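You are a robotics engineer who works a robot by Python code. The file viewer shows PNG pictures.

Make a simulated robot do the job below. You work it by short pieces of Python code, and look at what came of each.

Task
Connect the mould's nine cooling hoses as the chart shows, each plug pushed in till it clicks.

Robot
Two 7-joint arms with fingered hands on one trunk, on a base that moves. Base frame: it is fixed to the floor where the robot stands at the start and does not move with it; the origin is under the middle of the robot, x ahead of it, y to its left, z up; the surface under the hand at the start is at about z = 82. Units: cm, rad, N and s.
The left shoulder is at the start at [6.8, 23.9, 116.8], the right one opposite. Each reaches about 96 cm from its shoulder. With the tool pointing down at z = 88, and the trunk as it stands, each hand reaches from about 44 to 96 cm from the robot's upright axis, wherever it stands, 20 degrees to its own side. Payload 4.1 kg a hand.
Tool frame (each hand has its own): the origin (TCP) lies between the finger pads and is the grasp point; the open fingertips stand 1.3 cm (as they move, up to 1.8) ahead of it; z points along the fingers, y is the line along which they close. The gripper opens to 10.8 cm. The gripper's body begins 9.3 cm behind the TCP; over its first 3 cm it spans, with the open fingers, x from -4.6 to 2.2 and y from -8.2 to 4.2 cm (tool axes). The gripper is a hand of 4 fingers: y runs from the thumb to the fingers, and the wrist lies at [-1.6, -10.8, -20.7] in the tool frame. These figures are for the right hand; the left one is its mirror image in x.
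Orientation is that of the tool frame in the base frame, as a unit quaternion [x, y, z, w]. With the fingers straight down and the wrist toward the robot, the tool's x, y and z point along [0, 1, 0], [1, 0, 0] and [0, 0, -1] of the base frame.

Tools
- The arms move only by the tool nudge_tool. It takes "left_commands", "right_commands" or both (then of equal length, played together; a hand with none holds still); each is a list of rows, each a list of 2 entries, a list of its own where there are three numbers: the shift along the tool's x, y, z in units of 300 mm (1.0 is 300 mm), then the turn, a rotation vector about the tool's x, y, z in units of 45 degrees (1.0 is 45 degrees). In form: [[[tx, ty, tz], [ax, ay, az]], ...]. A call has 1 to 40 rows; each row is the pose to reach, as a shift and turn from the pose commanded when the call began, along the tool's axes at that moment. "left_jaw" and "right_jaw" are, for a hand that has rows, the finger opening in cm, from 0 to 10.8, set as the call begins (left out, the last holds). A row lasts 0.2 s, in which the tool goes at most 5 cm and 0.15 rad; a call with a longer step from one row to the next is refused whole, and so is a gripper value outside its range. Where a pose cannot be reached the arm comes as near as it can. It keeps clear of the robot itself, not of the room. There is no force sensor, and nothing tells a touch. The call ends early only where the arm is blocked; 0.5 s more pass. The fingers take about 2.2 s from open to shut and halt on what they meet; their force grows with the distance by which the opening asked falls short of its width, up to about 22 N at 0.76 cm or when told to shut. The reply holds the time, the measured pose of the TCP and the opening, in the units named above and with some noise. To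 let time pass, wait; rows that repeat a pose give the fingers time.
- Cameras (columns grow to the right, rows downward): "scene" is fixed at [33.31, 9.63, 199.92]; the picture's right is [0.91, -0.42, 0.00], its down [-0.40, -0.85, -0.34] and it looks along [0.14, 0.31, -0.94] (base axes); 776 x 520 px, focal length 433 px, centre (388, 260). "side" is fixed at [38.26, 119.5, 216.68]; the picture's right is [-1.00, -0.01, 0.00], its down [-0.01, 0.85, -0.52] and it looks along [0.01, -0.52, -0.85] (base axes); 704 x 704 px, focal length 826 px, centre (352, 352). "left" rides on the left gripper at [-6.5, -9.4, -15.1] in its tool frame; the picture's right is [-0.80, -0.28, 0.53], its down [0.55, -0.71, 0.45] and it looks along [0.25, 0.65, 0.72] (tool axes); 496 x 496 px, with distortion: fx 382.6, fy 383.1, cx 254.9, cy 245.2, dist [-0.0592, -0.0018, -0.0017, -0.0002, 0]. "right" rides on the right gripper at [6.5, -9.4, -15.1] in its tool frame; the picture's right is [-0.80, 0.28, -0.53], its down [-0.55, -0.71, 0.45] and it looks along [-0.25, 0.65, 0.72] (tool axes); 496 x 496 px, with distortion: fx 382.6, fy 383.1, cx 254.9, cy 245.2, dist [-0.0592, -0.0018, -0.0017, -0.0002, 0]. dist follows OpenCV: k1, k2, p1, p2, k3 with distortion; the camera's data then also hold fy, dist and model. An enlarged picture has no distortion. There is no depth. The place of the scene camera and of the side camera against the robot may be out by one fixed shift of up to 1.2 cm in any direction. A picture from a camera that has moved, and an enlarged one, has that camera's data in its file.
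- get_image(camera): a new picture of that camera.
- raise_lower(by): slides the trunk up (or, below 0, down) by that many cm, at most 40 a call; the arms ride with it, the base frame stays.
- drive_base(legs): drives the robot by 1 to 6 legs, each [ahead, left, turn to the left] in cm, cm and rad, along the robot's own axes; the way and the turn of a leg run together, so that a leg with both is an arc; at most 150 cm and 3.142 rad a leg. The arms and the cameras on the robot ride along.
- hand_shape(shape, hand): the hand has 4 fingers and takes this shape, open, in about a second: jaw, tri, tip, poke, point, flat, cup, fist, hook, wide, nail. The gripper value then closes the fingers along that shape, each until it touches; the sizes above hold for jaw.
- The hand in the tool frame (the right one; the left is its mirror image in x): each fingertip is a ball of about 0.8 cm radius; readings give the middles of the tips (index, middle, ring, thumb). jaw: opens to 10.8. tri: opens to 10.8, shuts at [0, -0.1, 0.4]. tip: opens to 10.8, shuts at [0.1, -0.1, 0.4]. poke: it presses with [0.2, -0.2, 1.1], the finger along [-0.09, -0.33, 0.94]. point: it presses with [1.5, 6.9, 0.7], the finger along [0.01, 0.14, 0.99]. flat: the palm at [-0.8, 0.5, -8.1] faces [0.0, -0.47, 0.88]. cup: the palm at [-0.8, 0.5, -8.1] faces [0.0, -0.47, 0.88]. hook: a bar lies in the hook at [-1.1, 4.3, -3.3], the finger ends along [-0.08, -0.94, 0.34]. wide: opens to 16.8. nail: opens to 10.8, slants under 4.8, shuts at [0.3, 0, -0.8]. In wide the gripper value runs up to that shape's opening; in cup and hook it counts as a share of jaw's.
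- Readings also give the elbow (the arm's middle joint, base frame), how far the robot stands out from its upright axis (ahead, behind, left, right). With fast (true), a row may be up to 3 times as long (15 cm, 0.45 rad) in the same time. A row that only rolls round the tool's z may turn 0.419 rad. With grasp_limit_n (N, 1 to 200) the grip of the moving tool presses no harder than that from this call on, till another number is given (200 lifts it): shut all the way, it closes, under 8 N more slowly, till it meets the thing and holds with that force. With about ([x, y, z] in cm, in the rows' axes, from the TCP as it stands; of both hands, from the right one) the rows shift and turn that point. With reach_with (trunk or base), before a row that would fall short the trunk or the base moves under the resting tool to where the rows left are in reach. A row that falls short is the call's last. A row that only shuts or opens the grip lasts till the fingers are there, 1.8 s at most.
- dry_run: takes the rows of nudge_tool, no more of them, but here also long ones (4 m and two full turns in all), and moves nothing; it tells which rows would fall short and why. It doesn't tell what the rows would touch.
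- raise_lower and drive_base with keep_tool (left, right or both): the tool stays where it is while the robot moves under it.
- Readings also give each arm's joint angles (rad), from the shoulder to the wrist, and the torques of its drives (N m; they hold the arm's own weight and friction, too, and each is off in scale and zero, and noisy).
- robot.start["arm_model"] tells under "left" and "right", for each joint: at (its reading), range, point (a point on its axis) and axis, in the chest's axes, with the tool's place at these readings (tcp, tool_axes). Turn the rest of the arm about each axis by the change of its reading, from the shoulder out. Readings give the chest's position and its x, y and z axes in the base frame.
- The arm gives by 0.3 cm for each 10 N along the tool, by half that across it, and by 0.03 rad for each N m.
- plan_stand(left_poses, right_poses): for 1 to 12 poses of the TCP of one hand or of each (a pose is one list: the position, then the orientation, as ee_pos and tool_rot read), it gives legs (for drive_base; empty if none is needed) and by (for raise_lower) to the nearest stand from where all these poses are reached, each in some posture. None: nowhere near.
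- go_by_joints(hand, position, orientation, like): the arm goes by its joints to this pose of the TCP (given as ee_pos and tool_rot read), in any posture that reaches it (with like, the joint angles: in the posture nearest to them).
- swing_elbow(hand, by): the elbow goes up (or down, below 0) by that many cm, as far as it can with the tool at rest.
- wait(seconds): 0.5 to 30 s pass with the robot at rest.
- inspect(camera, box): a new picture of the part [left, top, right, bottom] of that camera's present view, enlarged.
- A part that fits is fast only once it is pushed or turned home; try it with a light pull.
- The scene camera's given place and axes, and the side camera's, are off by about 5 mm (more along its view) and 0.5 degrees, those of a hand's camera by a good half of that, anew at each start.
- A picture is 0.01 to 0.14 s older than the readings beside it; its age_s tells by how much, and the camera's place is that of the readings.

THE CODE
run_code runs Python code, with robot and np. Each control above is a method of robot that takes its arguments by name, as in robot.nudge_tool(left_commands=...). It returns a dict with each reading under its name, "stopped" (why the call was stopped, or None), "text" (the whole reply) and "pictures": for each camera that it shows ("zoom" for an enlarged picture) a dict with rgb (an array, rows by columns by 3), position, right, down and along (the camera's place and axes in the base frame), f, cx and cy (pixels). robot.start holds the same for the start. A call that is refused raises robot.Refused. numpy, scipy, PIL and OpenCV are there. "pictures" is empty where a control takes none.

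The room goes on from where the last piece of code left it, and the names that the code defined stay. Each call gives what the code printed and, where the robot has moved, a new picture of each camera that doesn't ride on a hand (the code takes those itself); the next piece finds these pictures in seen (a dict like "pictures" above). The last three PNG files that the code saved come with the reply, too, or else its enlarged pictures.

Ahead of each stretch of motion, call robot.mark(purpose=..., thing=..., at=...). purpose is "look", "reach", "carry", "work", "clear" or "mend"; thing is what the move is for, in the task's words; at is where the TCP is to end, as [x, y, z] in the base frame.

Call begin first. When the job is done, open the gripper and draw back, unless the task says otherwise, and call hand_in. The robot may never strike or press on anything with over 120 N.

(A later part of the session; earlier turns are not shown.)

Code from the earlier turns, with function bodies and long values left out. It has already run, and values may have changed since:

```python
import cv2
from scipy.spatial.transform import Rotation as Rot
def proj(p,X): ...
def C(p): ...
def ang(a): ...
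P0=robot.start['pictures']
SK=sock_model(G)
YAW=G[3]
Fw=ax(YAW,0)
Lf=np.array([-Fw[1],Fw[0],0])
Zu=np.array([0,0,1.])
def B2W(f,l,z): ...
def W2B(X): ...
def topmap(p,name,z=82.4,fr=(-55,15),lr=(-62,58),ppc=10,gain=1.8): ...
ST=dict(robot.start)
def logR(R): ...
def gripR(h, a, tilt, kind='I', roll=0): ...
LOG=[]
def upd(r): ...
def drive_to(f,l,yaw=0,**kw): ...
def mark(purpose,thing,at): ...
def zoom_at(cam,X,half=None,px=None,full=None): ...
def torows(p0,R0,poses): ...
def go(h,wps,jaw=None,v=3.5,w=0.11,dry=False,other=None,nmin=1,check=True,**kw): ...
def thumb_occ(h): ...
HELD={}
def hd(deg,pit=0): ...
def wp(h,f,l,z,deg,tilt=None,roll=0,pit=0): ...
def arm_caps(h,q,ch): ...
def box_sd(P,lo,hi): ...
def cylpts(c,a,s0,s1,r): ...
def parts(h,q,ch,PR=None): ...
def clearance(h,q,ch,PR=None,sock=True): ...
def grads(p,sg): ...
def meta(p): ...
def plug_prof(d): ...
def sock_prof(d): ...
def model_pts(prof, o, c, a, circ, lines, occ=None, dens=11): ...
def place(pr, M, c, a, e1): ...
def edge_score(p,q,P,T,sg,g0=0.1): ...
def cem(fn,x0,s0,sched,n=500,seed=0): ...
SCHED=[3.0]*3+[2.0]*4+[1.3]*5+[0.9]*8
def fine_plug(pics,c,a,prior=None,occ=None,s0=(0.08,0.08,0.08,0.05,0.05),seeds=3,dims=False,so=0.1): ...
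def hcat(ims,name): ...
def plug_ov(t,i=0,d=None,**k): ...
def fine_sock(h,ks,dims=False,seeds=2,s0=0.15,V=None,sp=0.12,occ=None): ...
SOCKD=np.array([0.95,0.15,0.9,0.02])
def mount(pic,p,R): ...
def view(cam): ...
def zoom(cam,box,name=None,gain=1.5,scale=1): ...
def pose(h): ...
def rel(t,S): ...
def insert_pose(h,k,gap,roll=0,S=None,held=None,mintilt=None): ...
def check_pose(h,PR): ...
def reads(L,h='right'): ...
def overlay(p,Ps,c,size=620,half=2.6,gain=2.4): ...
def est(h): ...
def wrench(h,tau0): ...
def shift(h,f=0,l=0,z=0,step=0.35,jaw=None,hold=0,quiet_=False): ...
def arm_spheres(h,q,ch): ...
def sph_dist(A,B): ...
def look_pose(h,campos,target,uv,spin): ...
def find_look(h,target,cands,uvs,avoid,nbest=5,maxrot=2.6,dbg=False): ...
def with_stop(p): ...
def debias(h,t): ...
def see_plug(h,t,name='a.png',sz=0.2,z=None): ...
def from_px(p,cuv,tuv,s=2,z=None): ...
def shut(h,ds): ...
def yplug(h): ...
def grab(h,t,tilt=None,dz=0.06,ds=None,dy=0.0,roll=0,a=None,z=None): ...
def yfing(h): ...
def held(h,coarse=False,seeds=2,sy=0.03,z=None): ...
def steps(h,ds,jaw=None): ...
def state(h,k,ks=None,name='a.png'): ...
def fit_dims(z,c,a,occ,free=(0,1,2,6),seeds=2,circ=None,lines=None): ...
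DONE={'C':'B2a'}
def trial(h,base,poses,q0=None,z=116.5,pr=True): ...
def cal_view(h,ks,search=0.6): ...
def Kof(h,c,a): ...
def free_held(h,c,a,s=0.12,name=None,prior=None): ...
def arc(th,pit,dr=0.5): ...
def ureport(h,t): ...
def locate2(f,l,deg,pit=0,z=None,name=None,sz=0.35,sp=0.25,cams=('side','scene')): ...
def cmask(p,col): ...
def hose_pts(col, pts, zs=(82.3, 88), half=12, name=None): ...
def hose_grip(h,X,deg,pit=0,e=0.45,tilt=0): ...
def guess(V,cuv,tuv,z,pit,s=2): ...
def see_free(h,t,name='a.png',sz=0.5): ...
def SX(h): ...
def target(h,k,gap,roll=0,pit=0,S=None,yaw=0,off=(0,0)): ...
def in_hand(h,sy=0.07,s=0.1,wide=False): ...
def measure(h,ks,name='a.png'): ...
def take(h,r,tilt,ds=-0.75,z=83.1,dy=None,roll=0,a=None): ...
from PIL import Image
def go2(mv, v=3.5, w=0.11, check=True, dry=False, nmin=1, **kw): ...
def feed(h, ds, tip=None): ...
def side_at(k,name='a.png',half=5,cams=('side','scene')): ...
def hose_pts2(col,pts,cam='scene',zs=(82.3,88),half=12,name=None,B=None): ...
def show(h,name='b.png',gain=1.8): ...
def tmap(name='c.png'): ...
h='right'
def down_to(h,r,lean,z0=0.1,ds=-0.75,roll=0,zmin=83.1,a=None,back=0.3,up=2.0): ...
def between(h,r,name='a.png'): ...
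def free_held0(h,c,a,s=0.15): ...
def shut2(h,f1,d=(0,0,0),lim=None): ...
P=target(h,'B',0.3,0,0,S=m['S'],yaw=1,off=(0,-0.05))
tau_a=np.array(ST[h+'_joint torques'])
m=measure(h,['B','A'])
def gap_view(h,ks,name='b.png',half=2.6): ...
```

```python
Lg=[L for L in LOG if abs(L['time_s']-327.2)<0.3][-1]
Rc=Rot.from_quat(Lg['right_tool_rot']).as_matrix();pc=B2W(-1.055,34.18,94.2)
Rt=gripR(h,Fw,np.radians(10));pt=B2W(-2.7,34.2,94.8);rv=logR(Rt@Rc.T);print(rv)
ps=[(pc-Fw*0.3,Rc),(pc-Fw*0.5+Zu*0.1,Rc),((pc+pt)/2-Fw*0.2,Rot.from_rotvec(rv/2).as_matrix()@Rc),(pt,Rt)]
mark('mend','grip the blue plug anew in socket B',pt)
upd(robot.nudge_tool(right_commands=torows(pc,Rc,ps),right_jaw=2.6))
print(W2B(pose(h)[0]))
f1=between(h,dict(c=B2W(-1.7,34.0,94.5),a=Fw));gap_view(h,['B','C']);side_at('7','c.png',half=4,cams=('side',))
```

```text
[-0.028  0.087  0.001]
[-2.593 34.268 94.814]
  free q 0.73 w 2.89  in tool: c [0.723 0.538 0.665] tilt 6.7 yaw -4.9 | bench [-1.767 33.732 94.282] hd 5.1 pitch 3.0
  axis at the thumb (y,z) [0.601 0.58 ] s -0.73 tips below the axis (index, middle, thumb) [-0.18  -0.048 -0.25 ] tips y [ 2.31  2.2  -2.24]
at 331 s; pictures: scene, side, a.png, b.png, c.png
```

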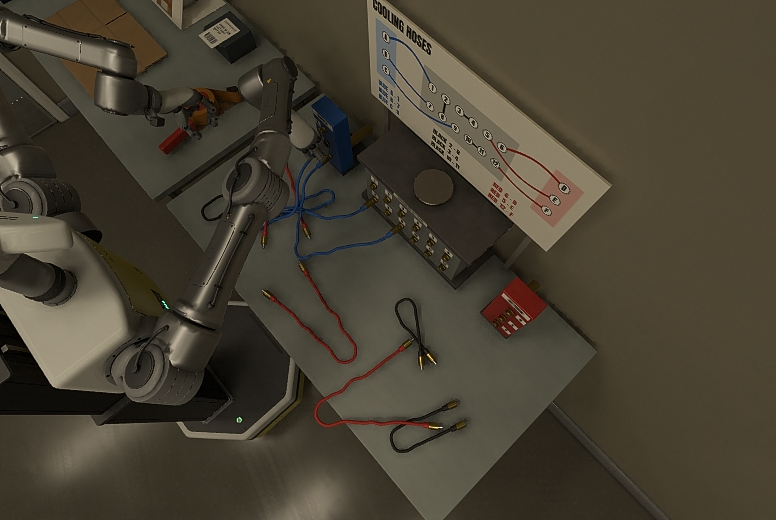

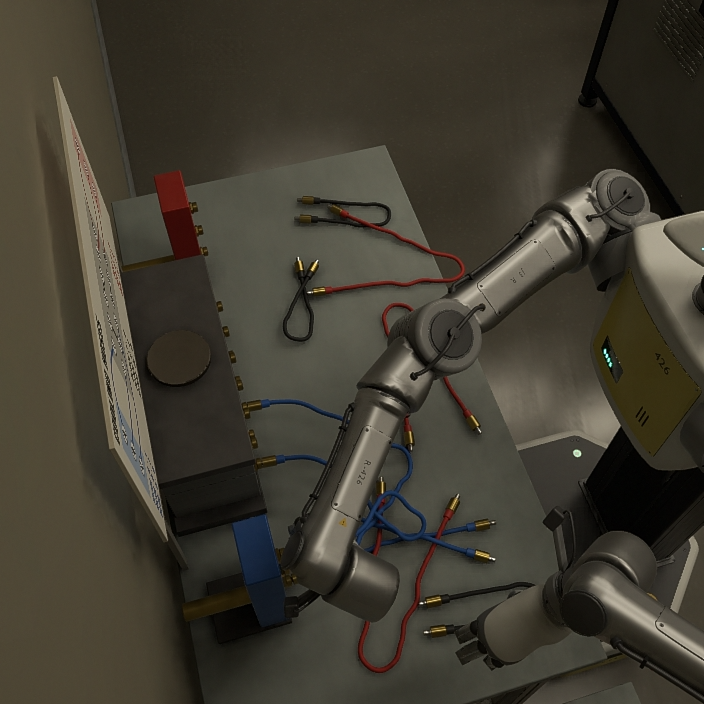

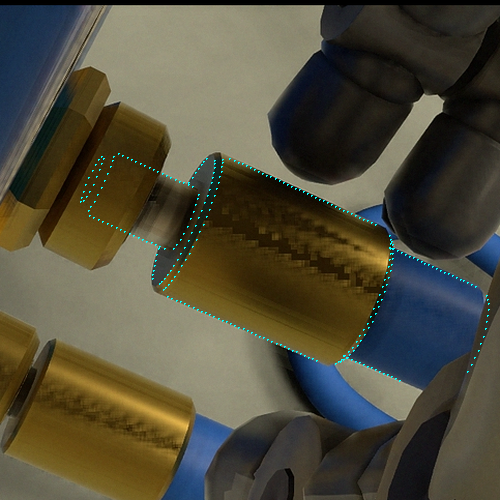

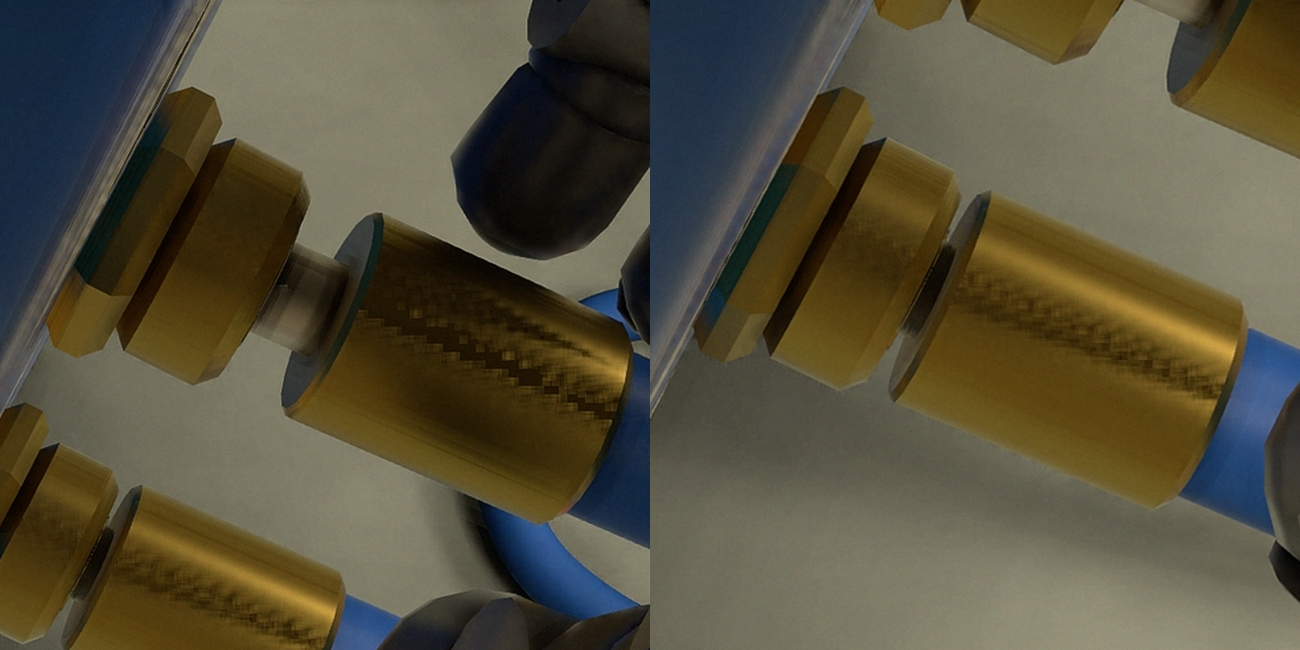

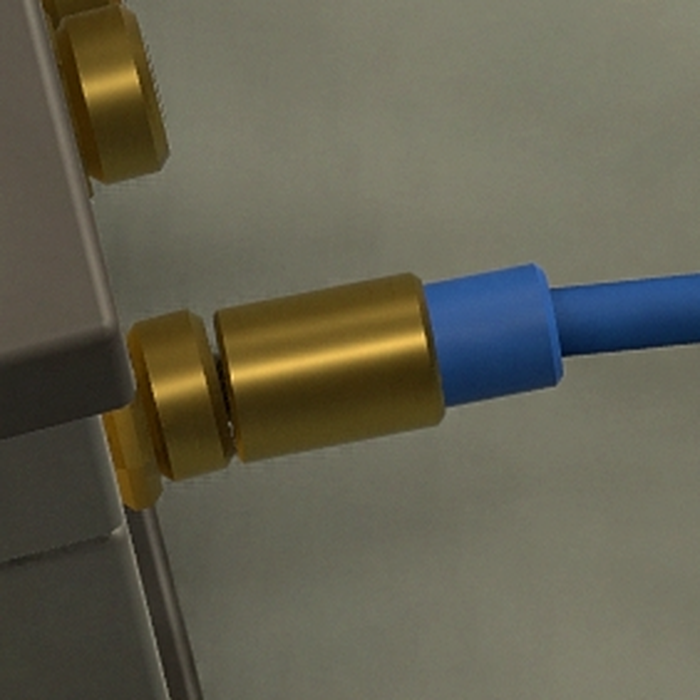

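```python
GAPS=[]
def gap(k,cam,occ=None,g0=0.1,pr=True):
    S=SK[k];z=zoom_at(cam,S-Fw*0.8,half=3.2);q=C(z);pr0=np.array(sock_prof(SOCKD));M,e=model_pts(pr0,q['position'],S,Fw,[1,2,3],[2],occ)
    def fs(X,sg): return edge_score(z,q,*place(pr0,M,S+X[:,:3],np.tile(Fw,(len(X),1)),e),sg).sum(1)-0.5*((X/0.12)**2).sum(1)
    xs,sc=max([cem(fs,np.zeros(3),np.ones(3)*0.12,[4.0]*3+SCHED+[0.9]*3,seed=s) for s in range(2)],key=lambda r:r[1]);S2=S+xs
    def prior(c,a):
        d=c+a*1.8-S2;return 0.5*(((d@Lf)/0.03)**2+(d[...,2]/0.03)**2)*3+0.5*(((a@Lf)/0.06)**2+(a[...,2]/0.06)**2)*3
    t=fine_plug([z],S2-Fw*(1.2+g0),Fw.copy(),prior=prior,occ=occ,seeds=2,s0=(.08,.08,.08,.03,.03));g=-((t['c']+t['a']*1.2-S2)@Fw)
    if pr: print('t %.0f %s by %s: gap %.3f yaw %.1f pitch %.1f (q %.2f %.2f)'%(ST['time_s'],k,cam,g,np.degrees(ang(t['a'])[0]-YAW),np.degrees(ang(t['a'])[1]),sc/len(M),t['q']))
    GAPS.append((ST['time_s'],k,cam,g))
    P=np.r_[place(pr0,M,S2,Fw,e)[0]];return g,overlay(z,P,S-Fw*0.8,size=400,half=2.4),plug_ov(t,size=400,half=3)
ims=[]
for k,cam in(('C','right'),('7','side'),('9','side')):
    g,a,b=gap(k,cam);ims+=[a,b]
hcat(ims[:3],'a.png');hcat(ims[3:],'b.png')
import os;print(os.getcwd(),len(os.listdir('.')),sorted(os.listdir('.'))[:12])
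```

```text
t 331 C by right: gap 0.146 yaw 3.1 pitch 0.3 (q 0.78 0.66)
t 331 7 by side: gap 0.061 yaw -3.2 pitch 1.2 (q 0.75 0.78)
t 331 9 by side: gap 0.004 yaw -2.4 pitch -0.3 (q 0.48 0.77)
/workdir/runs/start0 10 ['.link', '.mark', '.new', '.shown', 'a.png', 'b.png', 'c.png', 'now.json', 'pics', 'printed.txt']
at 331 s; pictures: a.png, b.png
```

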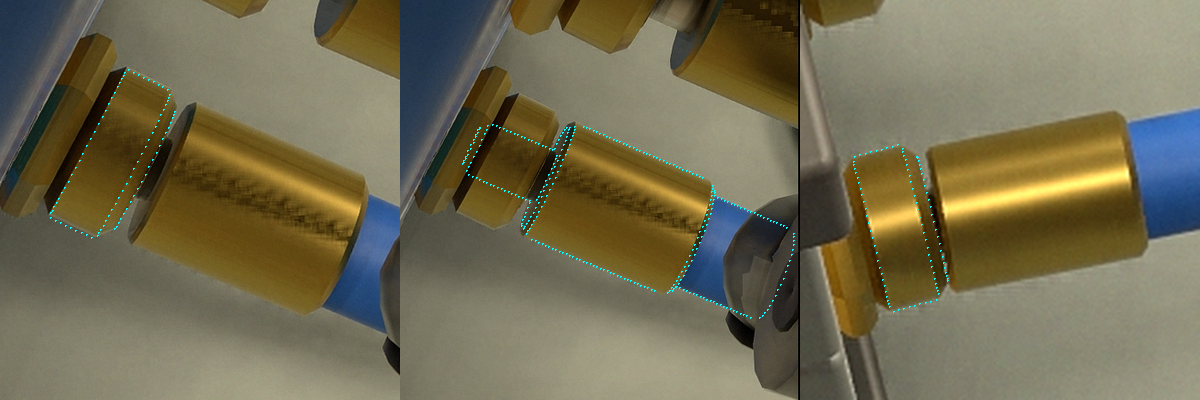

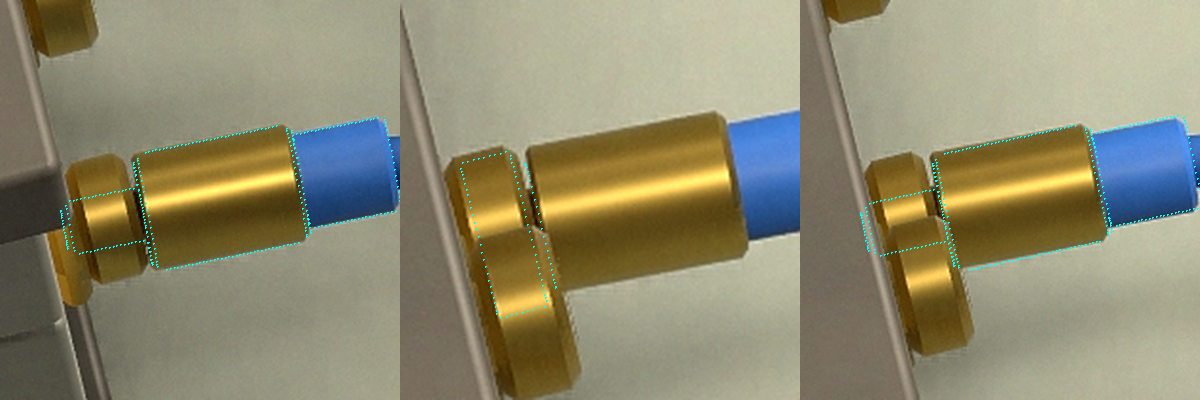

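```python
t=shut2(h,f1,d=(-0.25,0.15,0.1))
tau_a=np.array(ST[h+'_joint torques'])
mark('work','push blue plug into socket B',pose(h)[0]+Fw*0.6)
feed(h,[(0.35,0,0),(0.7,0,0),(1.0,0,0),(1.3,0,0)])
print(ST[h+'_fingertips'])
g,a,b=gap('B',h,occ=thumb_occ(h));gap_view(h,['B','C'])
```

```text
shut: force [0.2 0.6 1.8] [[0.84, 1.46, 0.36], [-1.01, 1.31, 0.37], [-2.66, -0.53, -7.09], [-0.01, -1.22, 0.35]]
  t 334.5 held q 0.66 K 0.26 w 1.10  in tool: c [0.967 0.227 0.51 ] tilt 7.3 yaw -2.6 | bench [-1.885 33.814 94.294] hd 2.9 pitch 2.6
  tips below the axis [-0.133  0.114 -0.034]
  feed: asked [1.3 0.  0. ] went [0.723 0.006 0.098] force change [15.8  2.6  0.1] w 1.1
[[0.74, 1.38, 0.43], [-0.82, 1.31, 0.39], [-2.66, -0.53, -7.09], [-0.01, -1.22, 0.35]]
t 336 B by right: gap 0.024 yaw -0.6 pitch -0.8 (q 0.80 0.67)
at 336 s; pictures: scene, side, a.png, b.png
```

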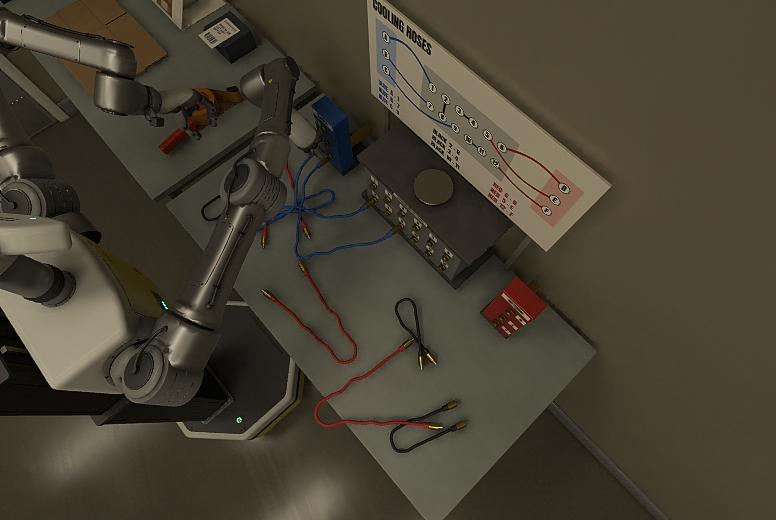

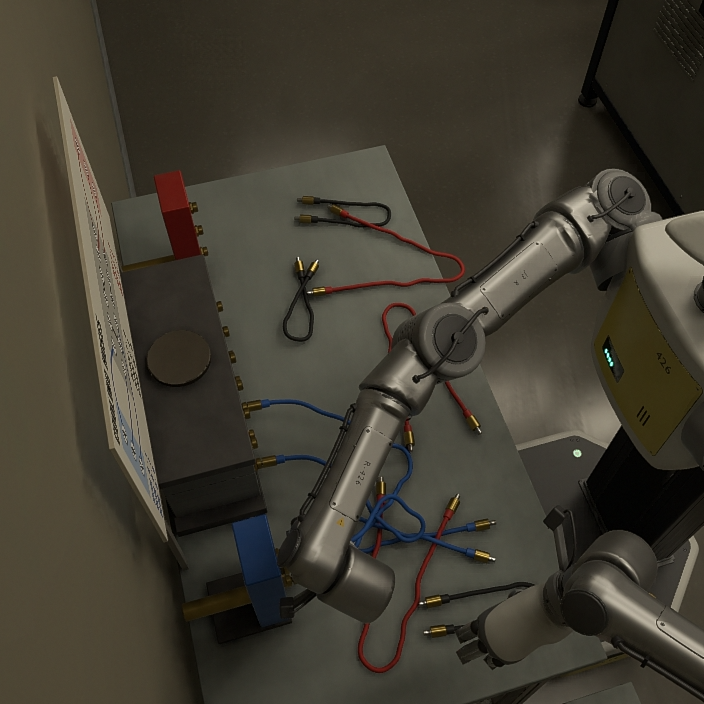

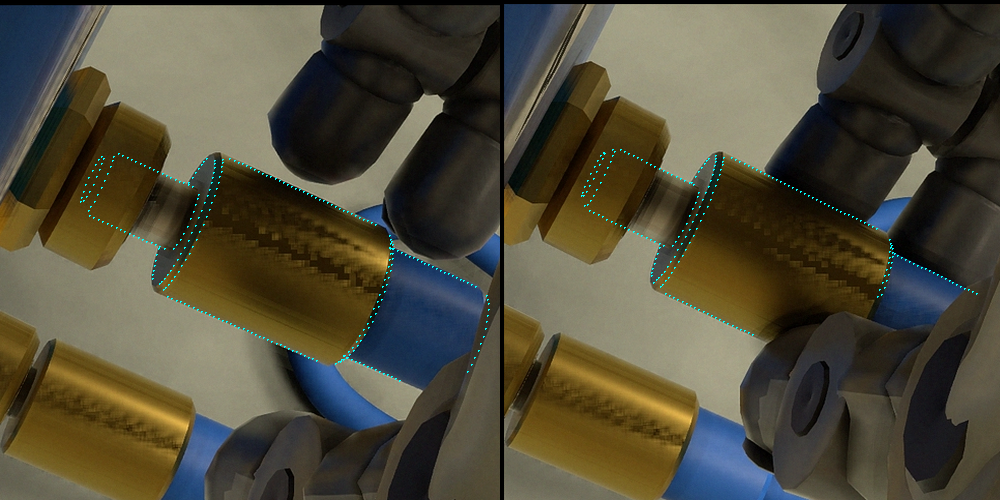

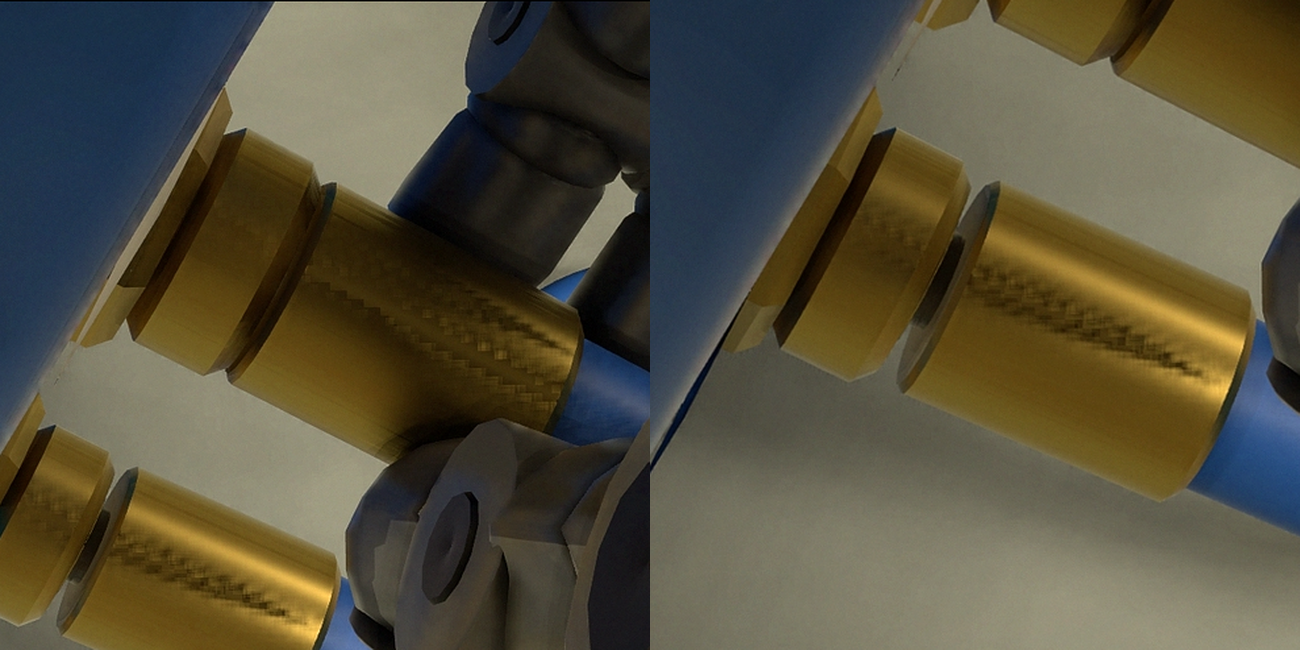

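```python
mark('work','light pull on the blue plug in socket B',pose(h)[0]-Fw*0.3)
feed(h,[(-0.6,0,0),(-1.0,0,0),(-1.2,0,0)])
print(wrench(h,tau_a).round(1),ST[h+'_fingertips'])
g,a,b=gap('B',h,occ=thumb_occ(h));g=gap('C',h);gap_view(h,['B','C'])
```

```text
feed: asked [-1.2  0.   0. ] went [-0.3   -0.091 -0.091] force change [-27.5  -6.    0.9] w 1.0
[-11.7  -3.    0.7] [[0.89, 1.39, 0.36], [-0.82, 1.31, 0.39], [-2.66, -0.53, -7.09], [-0.01, -1.22, 0.35]]
t 337 B by right: gap 0.012 yaw 2.3 pitch 0.9 (q 0.78 0.63)
t 337 C by right: gap 0.137 yaw 3.5 pitch 1.3 (q 0.81 0.66)
at 337 s; pictures: scene, side, b.png
```

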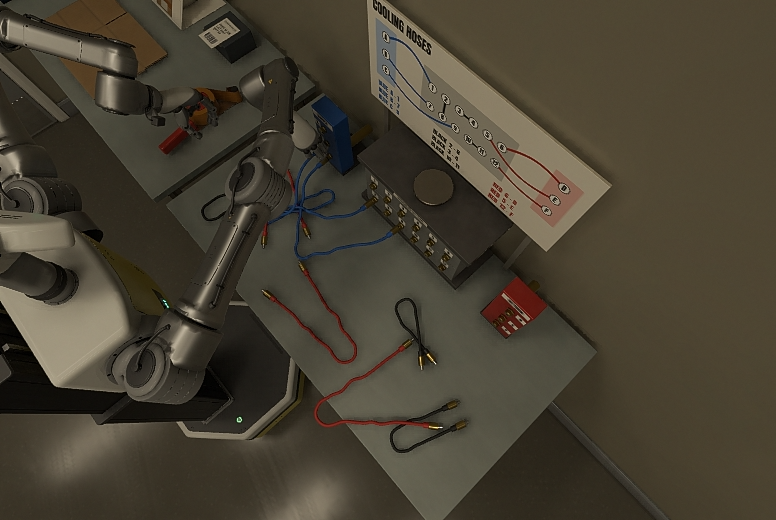

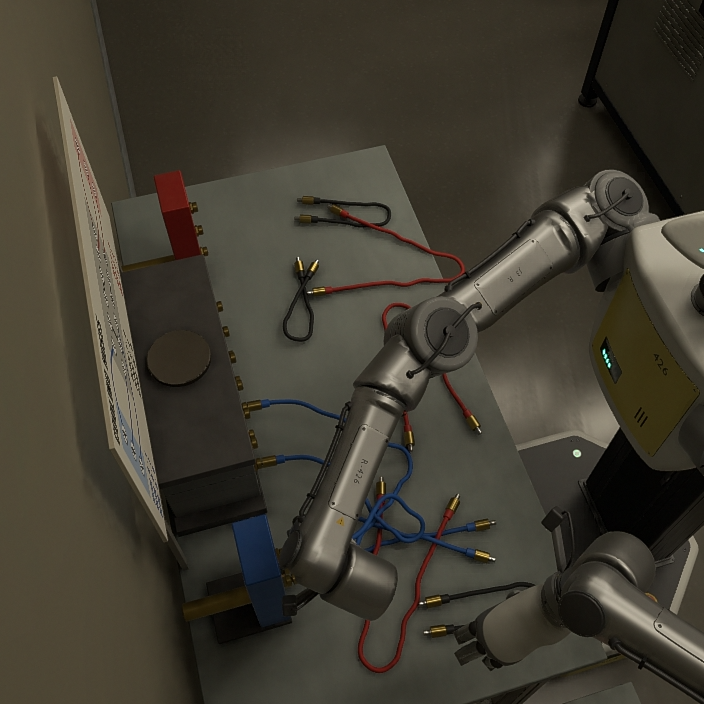

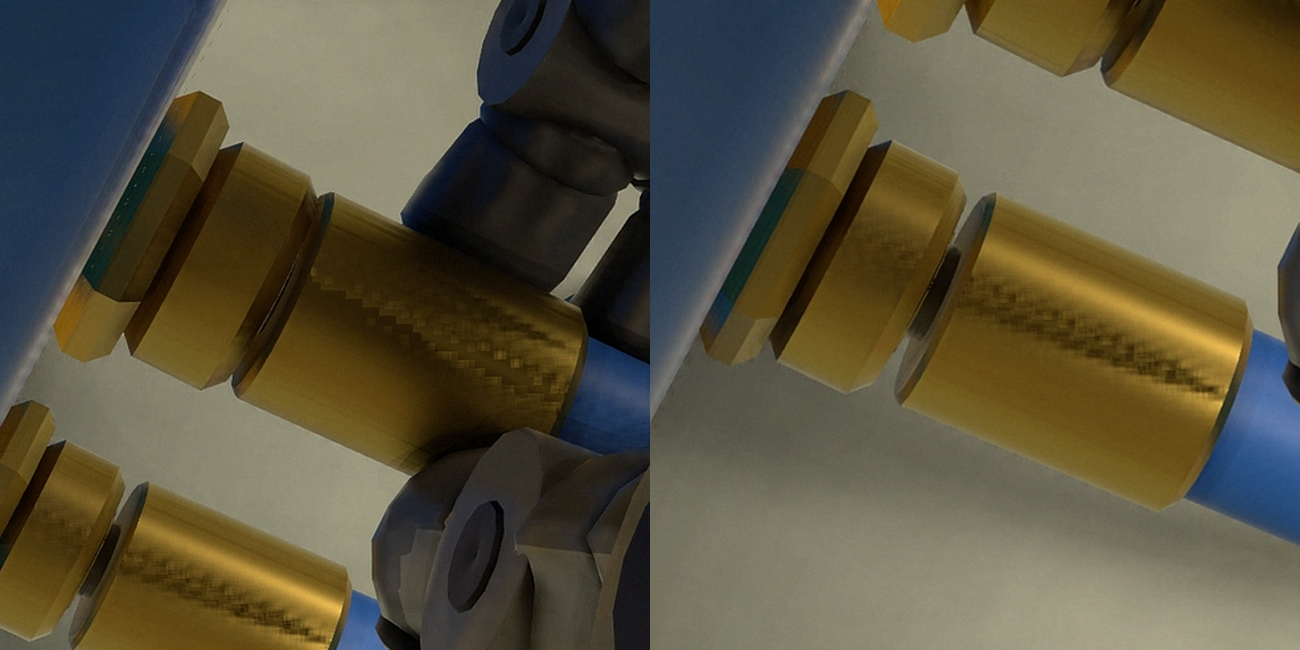

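```python
DONE['B']='B3q'
fs=sorted(os.listdir('pics'));print(len(fs),fs[:5],fs[-12:])
for f in fs[-40:]:
    if 'side' in f:
        im=Image.open('pics/'+f);print(f,im.size,{k:str(v)[:200] for k,v in im.info.items()})
print([f for f in fs if 'side' in f])
```

```text
1504 ['000_left.json', '000_left.png', '000_right.json', '000_right.png', '000_scene.json'] ['836_zoom.json', '836_zoom.png', '837_zoom.json', '837_zoom.png', '838_zoom.json', '838_zoom.png', '839_zoom.json', '839_zoom.png', '840_scene.json', '840_scene.png', '840_side.json', '840_side.png']
Traceback (most recent call last):
  File "code177", line 5, in <module>
    im=Image.open('pics/'+f);print(f,im.size,{k:str(v)[:200] for k,v in im.info.items()})
PIL.UnidentifiedImageError: cannot identify image file 'pics/820_side.json'
at 337 s; pictures: none, as the robot has not moved
```

```python
import json
print(open('pics/840_side.json').read()[:600])
print([f[:3] for f in fs if 'side.png' in f])
print([f for f in fs if f.endswith('.png') and ('left' in f or 'right' in f)][-10:])
```

```text
{"position": [38.26, 119.5, 216.68], "right": [-0.9999, -0.0117, 0.0], "down": [-0.01, 0.853, -0.5218], "along": [0.0061, -0.5218, -0.8531], "f": 825.8, "cx": 352.0, "cy": 352.0, "age_s": 0.121}
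['000', '001', '039', '049', '054', '071', '078', '087', '104', '115', '126', '135', '144', '149', '157', '178', '185', '206', '222', '227', '234', '243', '251', '258', '265', '277', '284', '290', '296', '303', '310', '316', '328', '335', '339', '354', '355', '359', '367', '388', '395', '402', '409', '415', '429', '436', '443', '448', '451', '458', '460', '470', '478', '487', '494', '496', '504', '511', '518', '527', '531', '536', '542', '551', '553', '560', '565', '579', '585', '587', '597', '601', '606', '616', '623', '629', '635', '641', '647', '662', '669', '676', '682', '688', '694', '700', '708', '714', '721', '728', '736', '741', '750', '759', '769', '778', '782', '786', '793', '799', '805', '813', '820', '833', '840']
['780_right.png', '784_right.png', '789_right.png', '795_right.png', '801_right.png', '807_right.png', '815_right.png', '826_right.png', '829_right.png', '835_right.png']
at 337 s; pictures: none, as the robot has not moved
```

```python
qS=C(P0['side'])
def rear(rgb,k,q=None):
    q=q or qS;ff=np.arange(-1.6,-3.4,-0.02);ll=np.linspace(-0.3,0.3,9);o=q['position'];S=SK[k]
    X=S+ff[:,None,None]*Fw+ll[None,:,None]*Lf+Zu*0.75;uv=proj(q,X).astype(np.float32)-0.5
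    im=cv2.remap(rgb.astype(np.float32),uv[...,0],uv[...,1],cv2.INTER_CUBIC).mean(1);im=(im/255)**2.2;b=im[:,2]/im.sum(1)
    lo,hi=b[:12].mean(),b[-12:].mean()
    if hi<0.55 or lo>0.2: return np.nan
    bl=im[:,2]/im[-12:,2].mean();i=np.argmax(b>(lo+hi)/2);return ff[i-1]+(ff[i]-ff[i-1])*((lo+hi)/2-b[i-1])/(b[i]-b[i-1])
for f in [f for f in fs if 'side.png' in f and int(f[:3])>=440]:
    rgb=np.array(Image.open('pics/'+f).convert('RGB'));print(f[:3],*['%s %.3f'%(k,-rear(rgb,k)-2.4) for k in('C','9','7')])
```

```text
443 C 0.012 9 nan 7 nan
448 C 0.010 9 nan 7 nan
451 C 0.019 9 nan 7 nan
458 C 0.016 9 nan 7 nan
460 C 0.013 9 nan 7 nan
470 C 0.019 9 nan 7 nan
478 C 0.012 9 nan 7 nan
487 C 0.017 9 nan 7 nan
494 C 0.009 9 nan 7 nan
496 C 0.009 9 nan 7 nan
504 C 0.006 9 nan 7 nan
511 C 0.014 9 nan 7 nan
518 C 0.010 9 nan 7 nan
527 C 0.011 9 nan 7 nan
531 C 0.014 9 nan 7 nan
536 C 0.012 9 nan 7 nan
542 C 0.014 9 nan 7 nan
551 C 0.162 9 nan 7 nan
553 C 0.164 9 nan 7 nan
560 C 0.160 9 nan 7 nan
565 C 0.161 9 nan 7 nan
579 C 0.156 9 nan 7 nan
585 C 0.133 9 nan 7 nan
587 C 0.128 9 nan 7 nan
597 C 0.139 9 nan 7 nan
601 C 0.141 9 nan 7 nan
606 C 0.143 9 nan 7 nan
616 C 0.149 9 nan 7 nan
623 C 0.156 9 nan 7 nan
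629 C 0.155 9 nan 7 nan
635 C 0.159 9 nan 7 nan
641 C 0.160 9 -0.012 7 nan
647 C 0.161 9 nan 7 nan
662 C 0.165 9 -0.029 7 nan
669 C 0.157 9 -0.036 7 nan
676 C 0.156 9 -0.013 7 nan
682 C 0.157 9 nan 7 nan
688 C 0.157 9 nan 7 nan
694 C 0.154 9 nan 7 nan
700 C 0.158 9 nan 7 nan
708 C 0.162 9 -0.001 7 0.055
714 C 0.158 9 -0.005 7 0.043
721 C 0.165 9 -0.015 7 0.053
728 C 0.162 9 nan 7 0.015
736 C 0.155 9 nan 7 0.037
741 C 0.155 9 nan 7 0.033
750 C 0.166 9 nan 7 0.002
759 C 0.165 9 nan 7 0.023
769 C 0.160 9 -0.027 7 0.032
778 C 0.154 9 nan 7 0.026
782 C 0.177 9 -0.015 7 0.033
786 C 0.176 9 -0.017 7 0.035
793 C 0.137 9 -0.012 7 0.024
799 C nan 9 -0.020 7 0.034
805 C nan 9 -0.022 7 0.031
813 C nan 9 -0.024 7 0.025
820 C nan 9 -0.029 7 0.031
833 C nan 9 -0.024 7 0.023
840 C nan 9 -0.025 7 0.023
at 337 s; pictures: none, as the robot has not moved
```

```python
def both(f,l,half,name='a.png',z=83,cams=('side','scene'),size=750):
    ims=[]
    for cam in cams:
        p=zoom_at(cam,B2W(f,l,z),half=half*1.25);ims.append(topmap(p,None,z=z,fr=(f-half,f+half),lr=(l-half,l+half),ppc=size/(2*half)))
    hcat(ims,name)
both(-17,-24,14);both(-29,-42,14,'b.png')
ka=locate2(-17.3,-29.5,-93);kb=locate2(-20,-28,-130,pit=-10,z=83.1,name='c.png')
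```

```text
[-17.078 -28.727  83.006] hd -94.2 pitch 6.0 inl 111 [78, 94]
[-19.615 -27.701  82.979] hd -127.7 pitch -4.5 inl 138 [77, 98]
at 337 s; pictures: a.png, b.png, c.png
```

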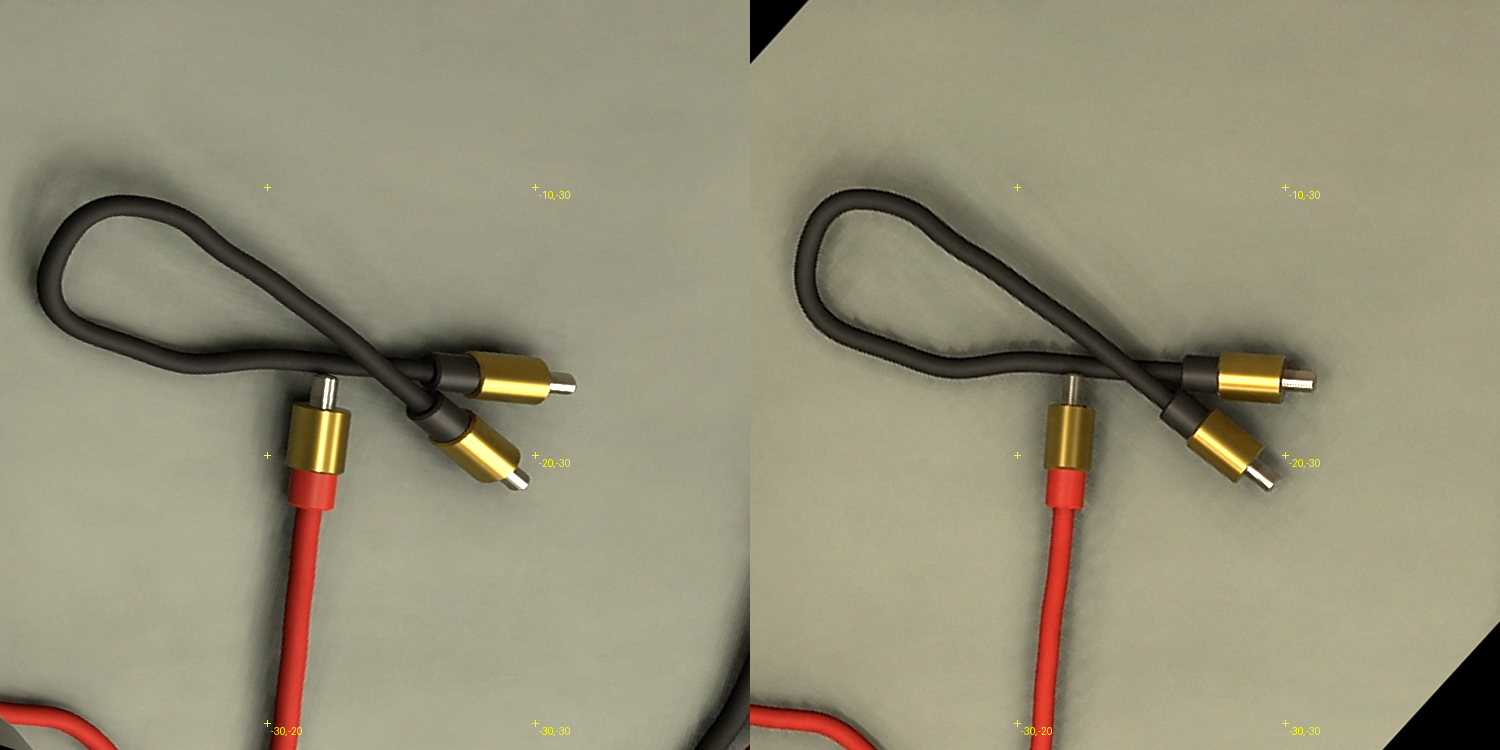

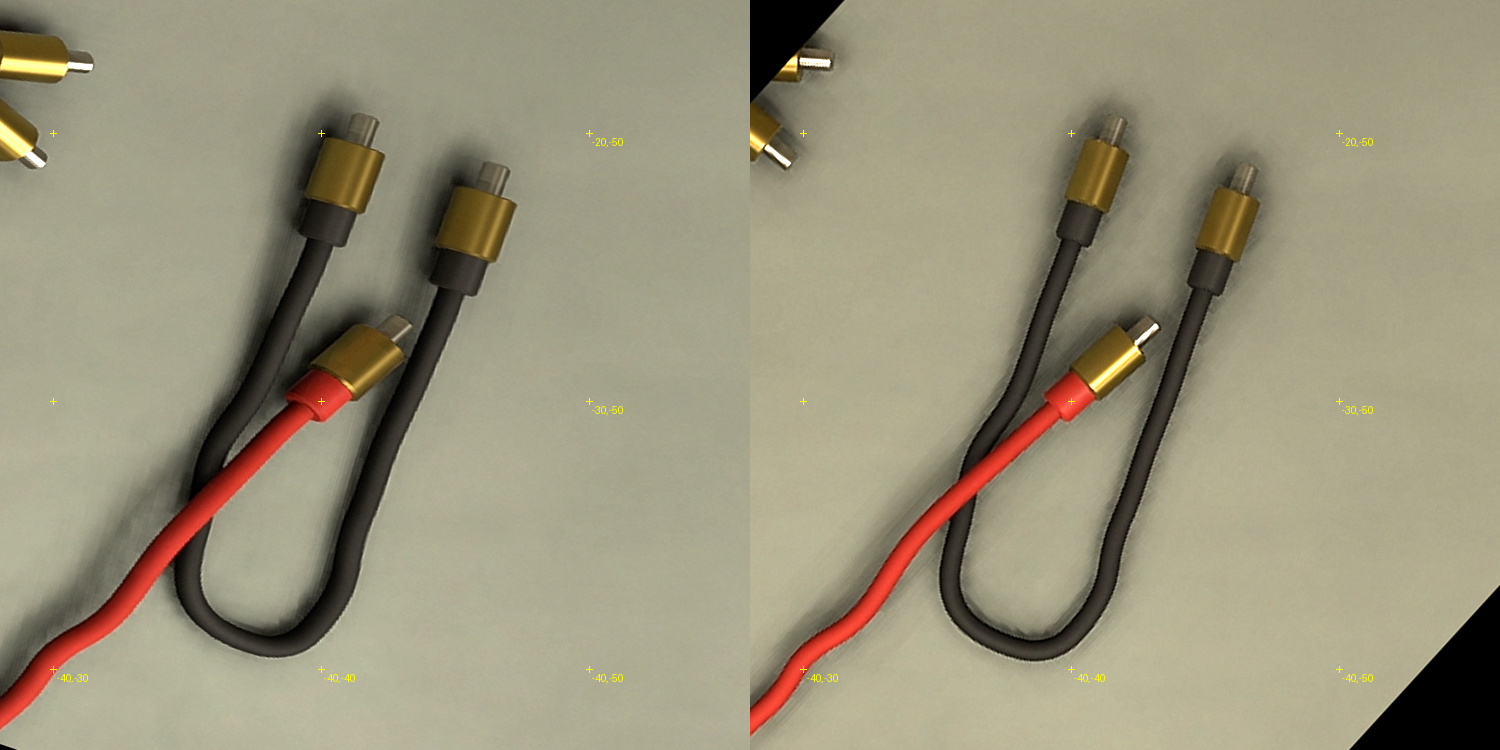

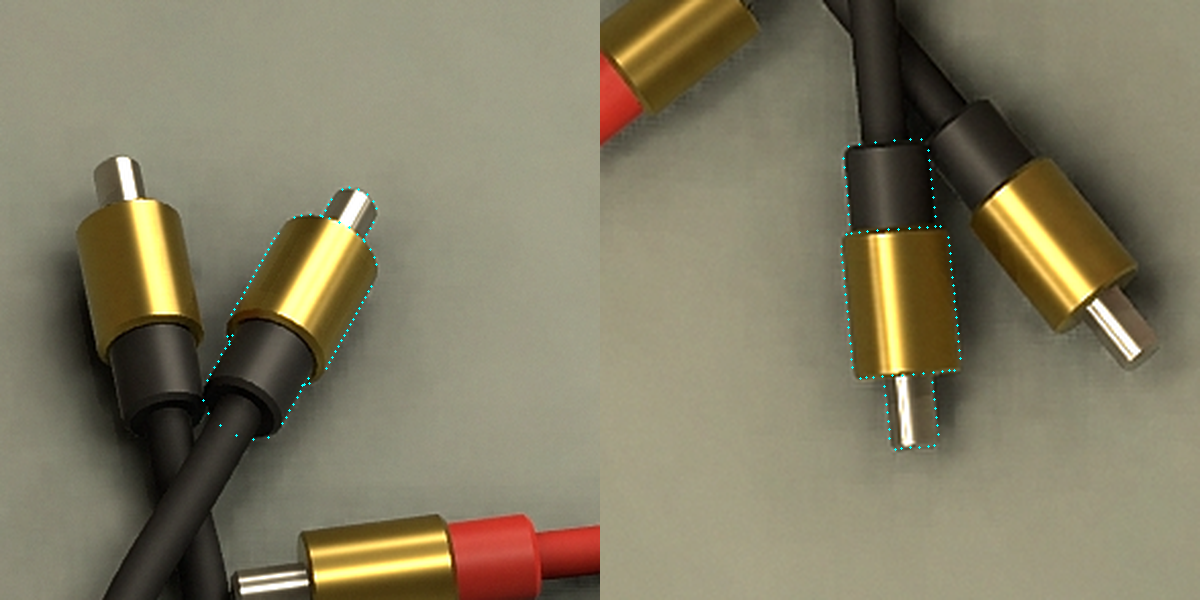

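```python
o=hose_pts2('black',[(-16.6,-24.3),(-15.2,-22.3),(-14,-20.6),(-12.8,-18.8),(-11.4,-17),(-10.7,-15),(-13,-12.2),(-16.5,-18),(-16.4,-21)],zs=(82.2,86),half=9,name='a.png')
```

```text
  [[-16.77, -24.68, 82.96], [-16.75, -24.53, 83.16], [-16.72, -24.42, 83.32], [-16.48, -23.14, 85.08]]
  [[-16.05, -22.95, 82.36]]
  [[-13.69, -20.3, 83.12], [-13.6, -19.8, 83.84], [-13.5, -19.16, 84.76]]
  [[-12.51, -18.73, 82.68], [-12.41, -18.08, 83.64], [-12.38, -17.92, 83.88], [-12.37, -17.83, 84.0]]
  [[-11.13, -16.84, 82.76], [-11.05, -16.3, 83.56], [-11.03, -16.2, 83.72], [-11.02, -16.09, 83.88], [-11.0, -15.96, 84.08], [-10.99, -15.88, 84.2], [-10.97, -15.77, 84.36], [-10.96, -15.69, 84.48], [-10.95, -15.61, 84.6], [-10.94, -15.53, 84.72], [-10.93, -15.45, 84.84], [-10.91, -15.35, 85.0]]
  [[-10.56, -14.14, 83.72]]
  [[-12.96, -12.0, 82.52]]
  []
  [[-16.48, -21.49, 82.48], [-16.41, -21.16, 82.96], [-16.4, -21.1, 83.04], [-16.39, -21.02, 83.16]]
at 337 s; pictures: a.png
```

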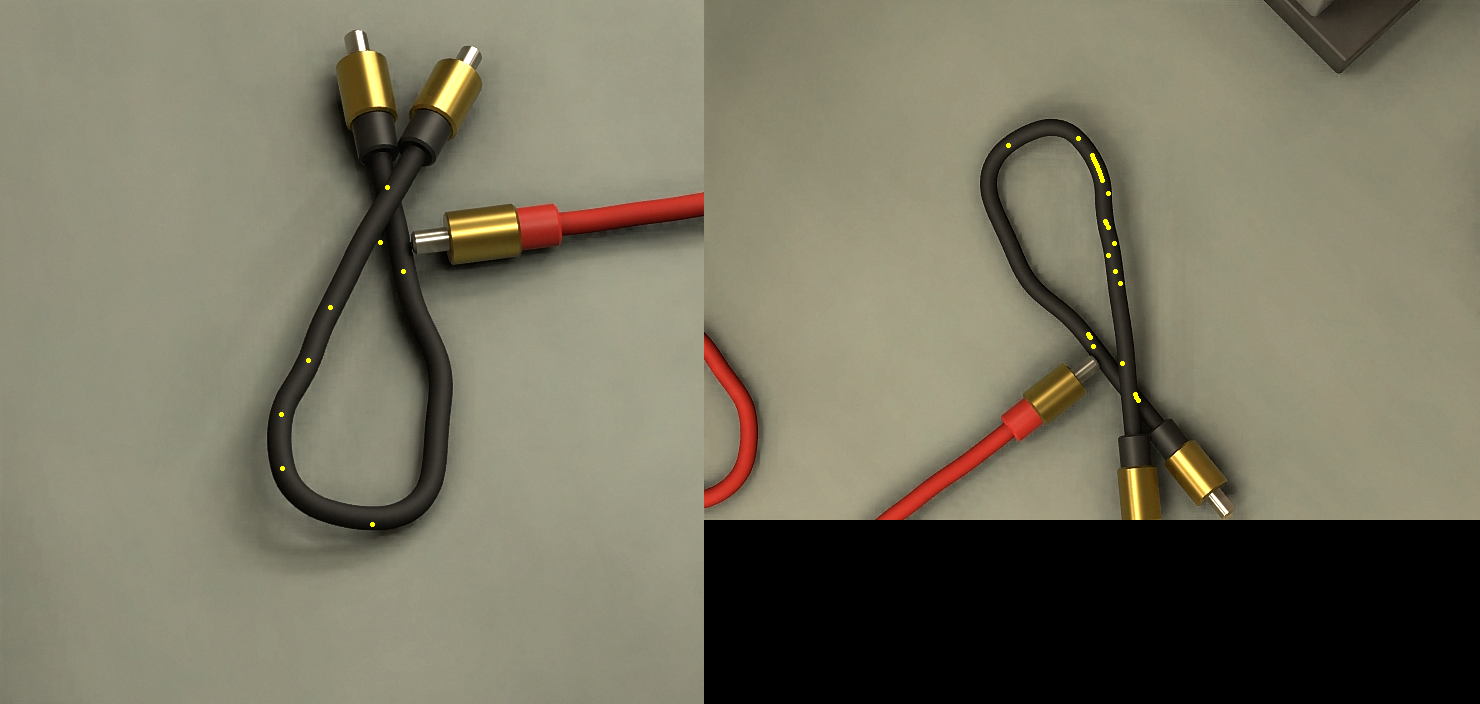

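```python
HELD['left']=(np.array([-0.75,0,0.4]),np.array([-np.cos(np.radians(6)),0,np.sin(np.radians(6))]))
X=B2W(-12.6,-18.3,83.8)
ps=[wp('left',-22,5,102,-95,tilt=5),hose_grip('left',X+Zu*5,-126),hose_grip('left',X,-126),hose_grip('left',B2W(-18,-12,96),-80),hose_grip('left',B2W(-26,-1,88),-10),wp('left',-15,-3,83.2,-10,tilt=6),target('left','8',2,10,8),target('left','8',-1.2,10,3),target('left','2',-1.2,10,3)]
for b in [(-70.5,-8),(-70.5,-12)]:
    print(b);trial('left',b,ps)
HELD0=HELD['right'];HELD['right']=(np.array([0.75,0,0.4]),np.array([np.cos(np.radians(6)),0,np.sin(np.radians(6))]))
ps=[wp('right',-25,-30,100,40,tilt=5),wp('right',-22.4,-40.6,83.2,-17,tilt=6),wp('right',-15,-20,92,10,tilt=6,pit=15),target('right','10',-1.2,10,3),target('right','11',-1.2,10,3),target('right','12',-1.2,10,3),target('right','F',-1.2,0,3)]
trial('right',(-70.5,-8),ps);HELD['right']=HELD0
```

```text
(-70.5, -8)
  [-22.   5. 102.] err 0.000 mg 0.23 worst 0.001 0.15 [ 1.7  1.2 -1.5  2.3 -1.9  1.2 -1.6] elbow [-37.  41. 132.] 
  [-12.6 -18.3  88.7] err 0.000 mg 0.83 worst 0.000 0.27 [ 1.6  0.5 -1.6  1.6 -2.   0.8 -2.1] elbow [-24.  19. 123.] 
  [-12.6 -18.3  83.7] err 0.000 mg 0.74 worst 0.000 0.74 [ 1.6  0.5 -1.7  1.6 -2.1  0.8 -2. ] elbow [-23.  18. 121.] hand:bench 3.5
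  [-18.  -12.   95.9] err 0.000 mg 0.65 worst 0.000 0.65 [ 1.9  0.5 -1.7  1.9 -1.9  1.4 -1.2] elbow [-26.  17. 133.] 
  [-26.   -1.   87.9] err 0.000 mg 0.53 worst 0.000 0.53 [ 1.9  0.4 -2.   1.8 -1.4  1.5 -0.1] elbow [-25.  13. 131.] 
  [-15.   -3.   83.2] err 0.000 mg 0.54 worst 0.000 0.53 [ 1.8  0.3 -2.   1.5 -1.6  1.5 -0.3] elbow [-24.  12. 125.] hand:bench 3.1
  [-5.2  8.3 88.8] err 0.000 mg 0.62 worst 0.000 0.55 [ 1.7  0.7 -1.9  1.5 -1.7  1.4 -0.4] elbow [-26.  26. 127.] cam:plate 2.9 hand:s7 3.8
  [-2.   8.3 89.1] err 0.000 mg 0.56 worst 0.000 0.56 [ 1.7  0.7 -1.8  1.3 -1.6  1.4 -0.6] elbow [-25.  25. 125.] j7:plate 3.0 cam:ring 0.6 hand:s1 0.6
  [-2.   8.3 97.1] err 0.000 mg 0.50 worst 0.000 0.50 [ 1.8  0.7 -1.8  1.3 -1.5  1.5 -0.6] elbow [-27.  25. 131.] hand:s1 1.2
(-70.5, -12)
  [-22.   5. 102.] err 0.000 mg 0.21 worst 0.001 0.15 [ 1.7  1.4 -1.5  2.3 -1.9  1.1 -1.7] elbow [-40.  40. 131.] 
  [-12.6 -18.3  88.7] err 0.000 mg 0.81 worst 0.000 0.25 [ 1.6  0.6 -1.6  1.7 -2.1  0.8 -2.1] elbow [-24.  20. 123.] 
  [-12.6 -18.3  83.7] err 0.000 mg 0.72 worst 0.000 0.72 [ 1.6  0.6 -1.7  1.7 -2.1  0.8 -2. ] elbow [-24.  18. 121.] hand:bench 3.5
  [-18.  -12.   95.9] err 0.000 mg 0.56 worst 0.000 0.56 [ 1.9  0.6 -1.7  2.  -2.   1.4 -1.2] elbow [-26.  17. 132.] 
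  [-26.   -1.   87.9] err 0.000 mg 0.52 worst 0.000 0.52 [ 1.9  0.5 -2.   1.9 -1.5  1.5 -0.1] elbow [-25.  13. 131.] 
  [-15.   -3.   83.2] err 0.000 mg 0.54 worst 0.000 0.53 [ 1.8  0.4 -2.   1.6 -1.6  1.5 -0.3] elbow [-24.  12. 126.] hand:bench 3.1
  [-5.2  8.3 88.8] err 0.000 mg 0.62 worst 0.000 0.55 [ 1.7  0.8 -1.9  1.5 -1.7  1.4 -0.4] elbow [-27.  26. 127.] cam:plate 2.9 hand:s7 3.8
  [-2.   8.3 89.1] err 0.000 mg 0.58 worst 0.000 0.58 [ 1.7  0.8 -1.8  1.3 -1.7  1.4 -0.6] elbow [-26.  24. 125.] j7:plate 3.0 cam:ring 0.6 hand:s1 0.6
  [-2.   8.3 97.1] err 0.000 mg 0.51 worst 0.000 0.51 [ 1.8  0.8 -1.8  1.3 -1.6  1.5 -0.7] elbow [-28.  24. 130.] hand:s1 1.2
  [-25. -30. 100.] err 0.000 mg 0.19 worst 0.000 0.19 [ 2.1  1.1 -2.   2.3 -1.8  1.5 -0.6] elbow [-36. -51. 140.] 
  [-22.4 -40.6  83.2] err 0.000 mg 0.47 worst 0.000 0.21 [ 1.6  1.  -2.   1.9 -1.7  1.5 -0. ] elbow [-31. -53. 125.] hand:bench 3.1
  [-15. -20.  92.] err 0.000 mg 0.51 worst 0.000 0.46 [ 1.9  0.6 -2.   1.9 -1.8  1.5  0. ] elbow [-26. -36. 133.] 
  [-2.  -2.8 89.1] err 0.000 mg 0.46 worst 0.000 0.46 [ 1.7  0.1 -1.8  0.8 -1.4  1.5 -0.6] elbow [-25. -21. 122.] j7:plate 3.0 cam:ring 0.6 hand:s5 0.6
  [-2.  -8.3 89.1] err 0.000 mg 0.50 worst 0.000 0.46 [ 1.7  0.3 -1.8  1.  -1.5  1.5 -0.5] elbow [-24. -27. 123.] j7:plate 3.0 cam:ring 0.6 hand:s6 0.6
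  [ -2.  -13.8  89.1] err 0.000 mg 0.53 worst 0.000 0.50 [ 1.7  0.4 -1.9  1.1 -1.5  1.5 -0.5] elbow [-24. -32. 125.] j7:plate 3.0 cam:ring 1.1 hand:s6 0.9
  [ -2.  -34.   88.1] err 0.000 mg 0.53 worst 0.000 0.53 [ 1.7  0.7 -1.9  1.3 -1.7  1.5 -0.6] elbow [-26. -44. 126.] wrist:return 2.8 fore:return 2.5 j7:return 3.5 cam:plate 1.7 hand:sE 1.4
at 337 s; pictures: none, as the robot has not moved
```

```python
h='right';p,R=pose(h)
W=[(p+Zu*3.5-Fw*1.8,R),wp(h,-13,28,104,20,tilt=8),wp(h,-22,-12,105,70,tilt=8)]
mark('clear','blue hose plug in socket B',W[-1][0])
go2({h:(W,3.0,2)},v=4.0,w=0.12)
PP=hose_grip('left',X+Zu*5-hd(-126)*1.5,-126)
mark('reach','black hose in front of socket 11',PP[0])
drive_to(-70.3,-8);BASE=tuple(W2B(np.r_[ST['robot x, y, heading'][:2],0])[:2])
h='left';W=[wp(h,-18,0,100,-100,tilt=4),PP];trial(h,BASE,W)
go(h,W,jaw=2.2,v=4.0)
V=show(h);tmap()
```

```text
right n=19 at [-22.592 -11.803 104.992] err [-0.592  0.197 -0.008] rot [-0.002  0.003 -0.006] w 2.93
base [-70.221  -7.708   0.   ] -0.0023072471282087337
  [-18.  -0. 100.] err 0.000 mg 0.38 worst 0.000 0.17 [ 1.7  1.  -1.5  2.1 -2.   1.1 -1.7] elbow [-32.  36. 131.] 
  [-11.7 -17.1  88.7] err 0.000 mg 0.84 worst 0.000 0.42 [ 1.6  0.5 -1.6  1.6 -2.   0.8 -2.1] elbow [-24.  20. 123.] 
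left n=13 at [-11.286 -16.909  88.421] err [ 0.392  0.207 -0.279] rot [ 0.002  0.007 -0.002] w 2.22
at 348 s; pictures: scene, side, b.png, c.png
```

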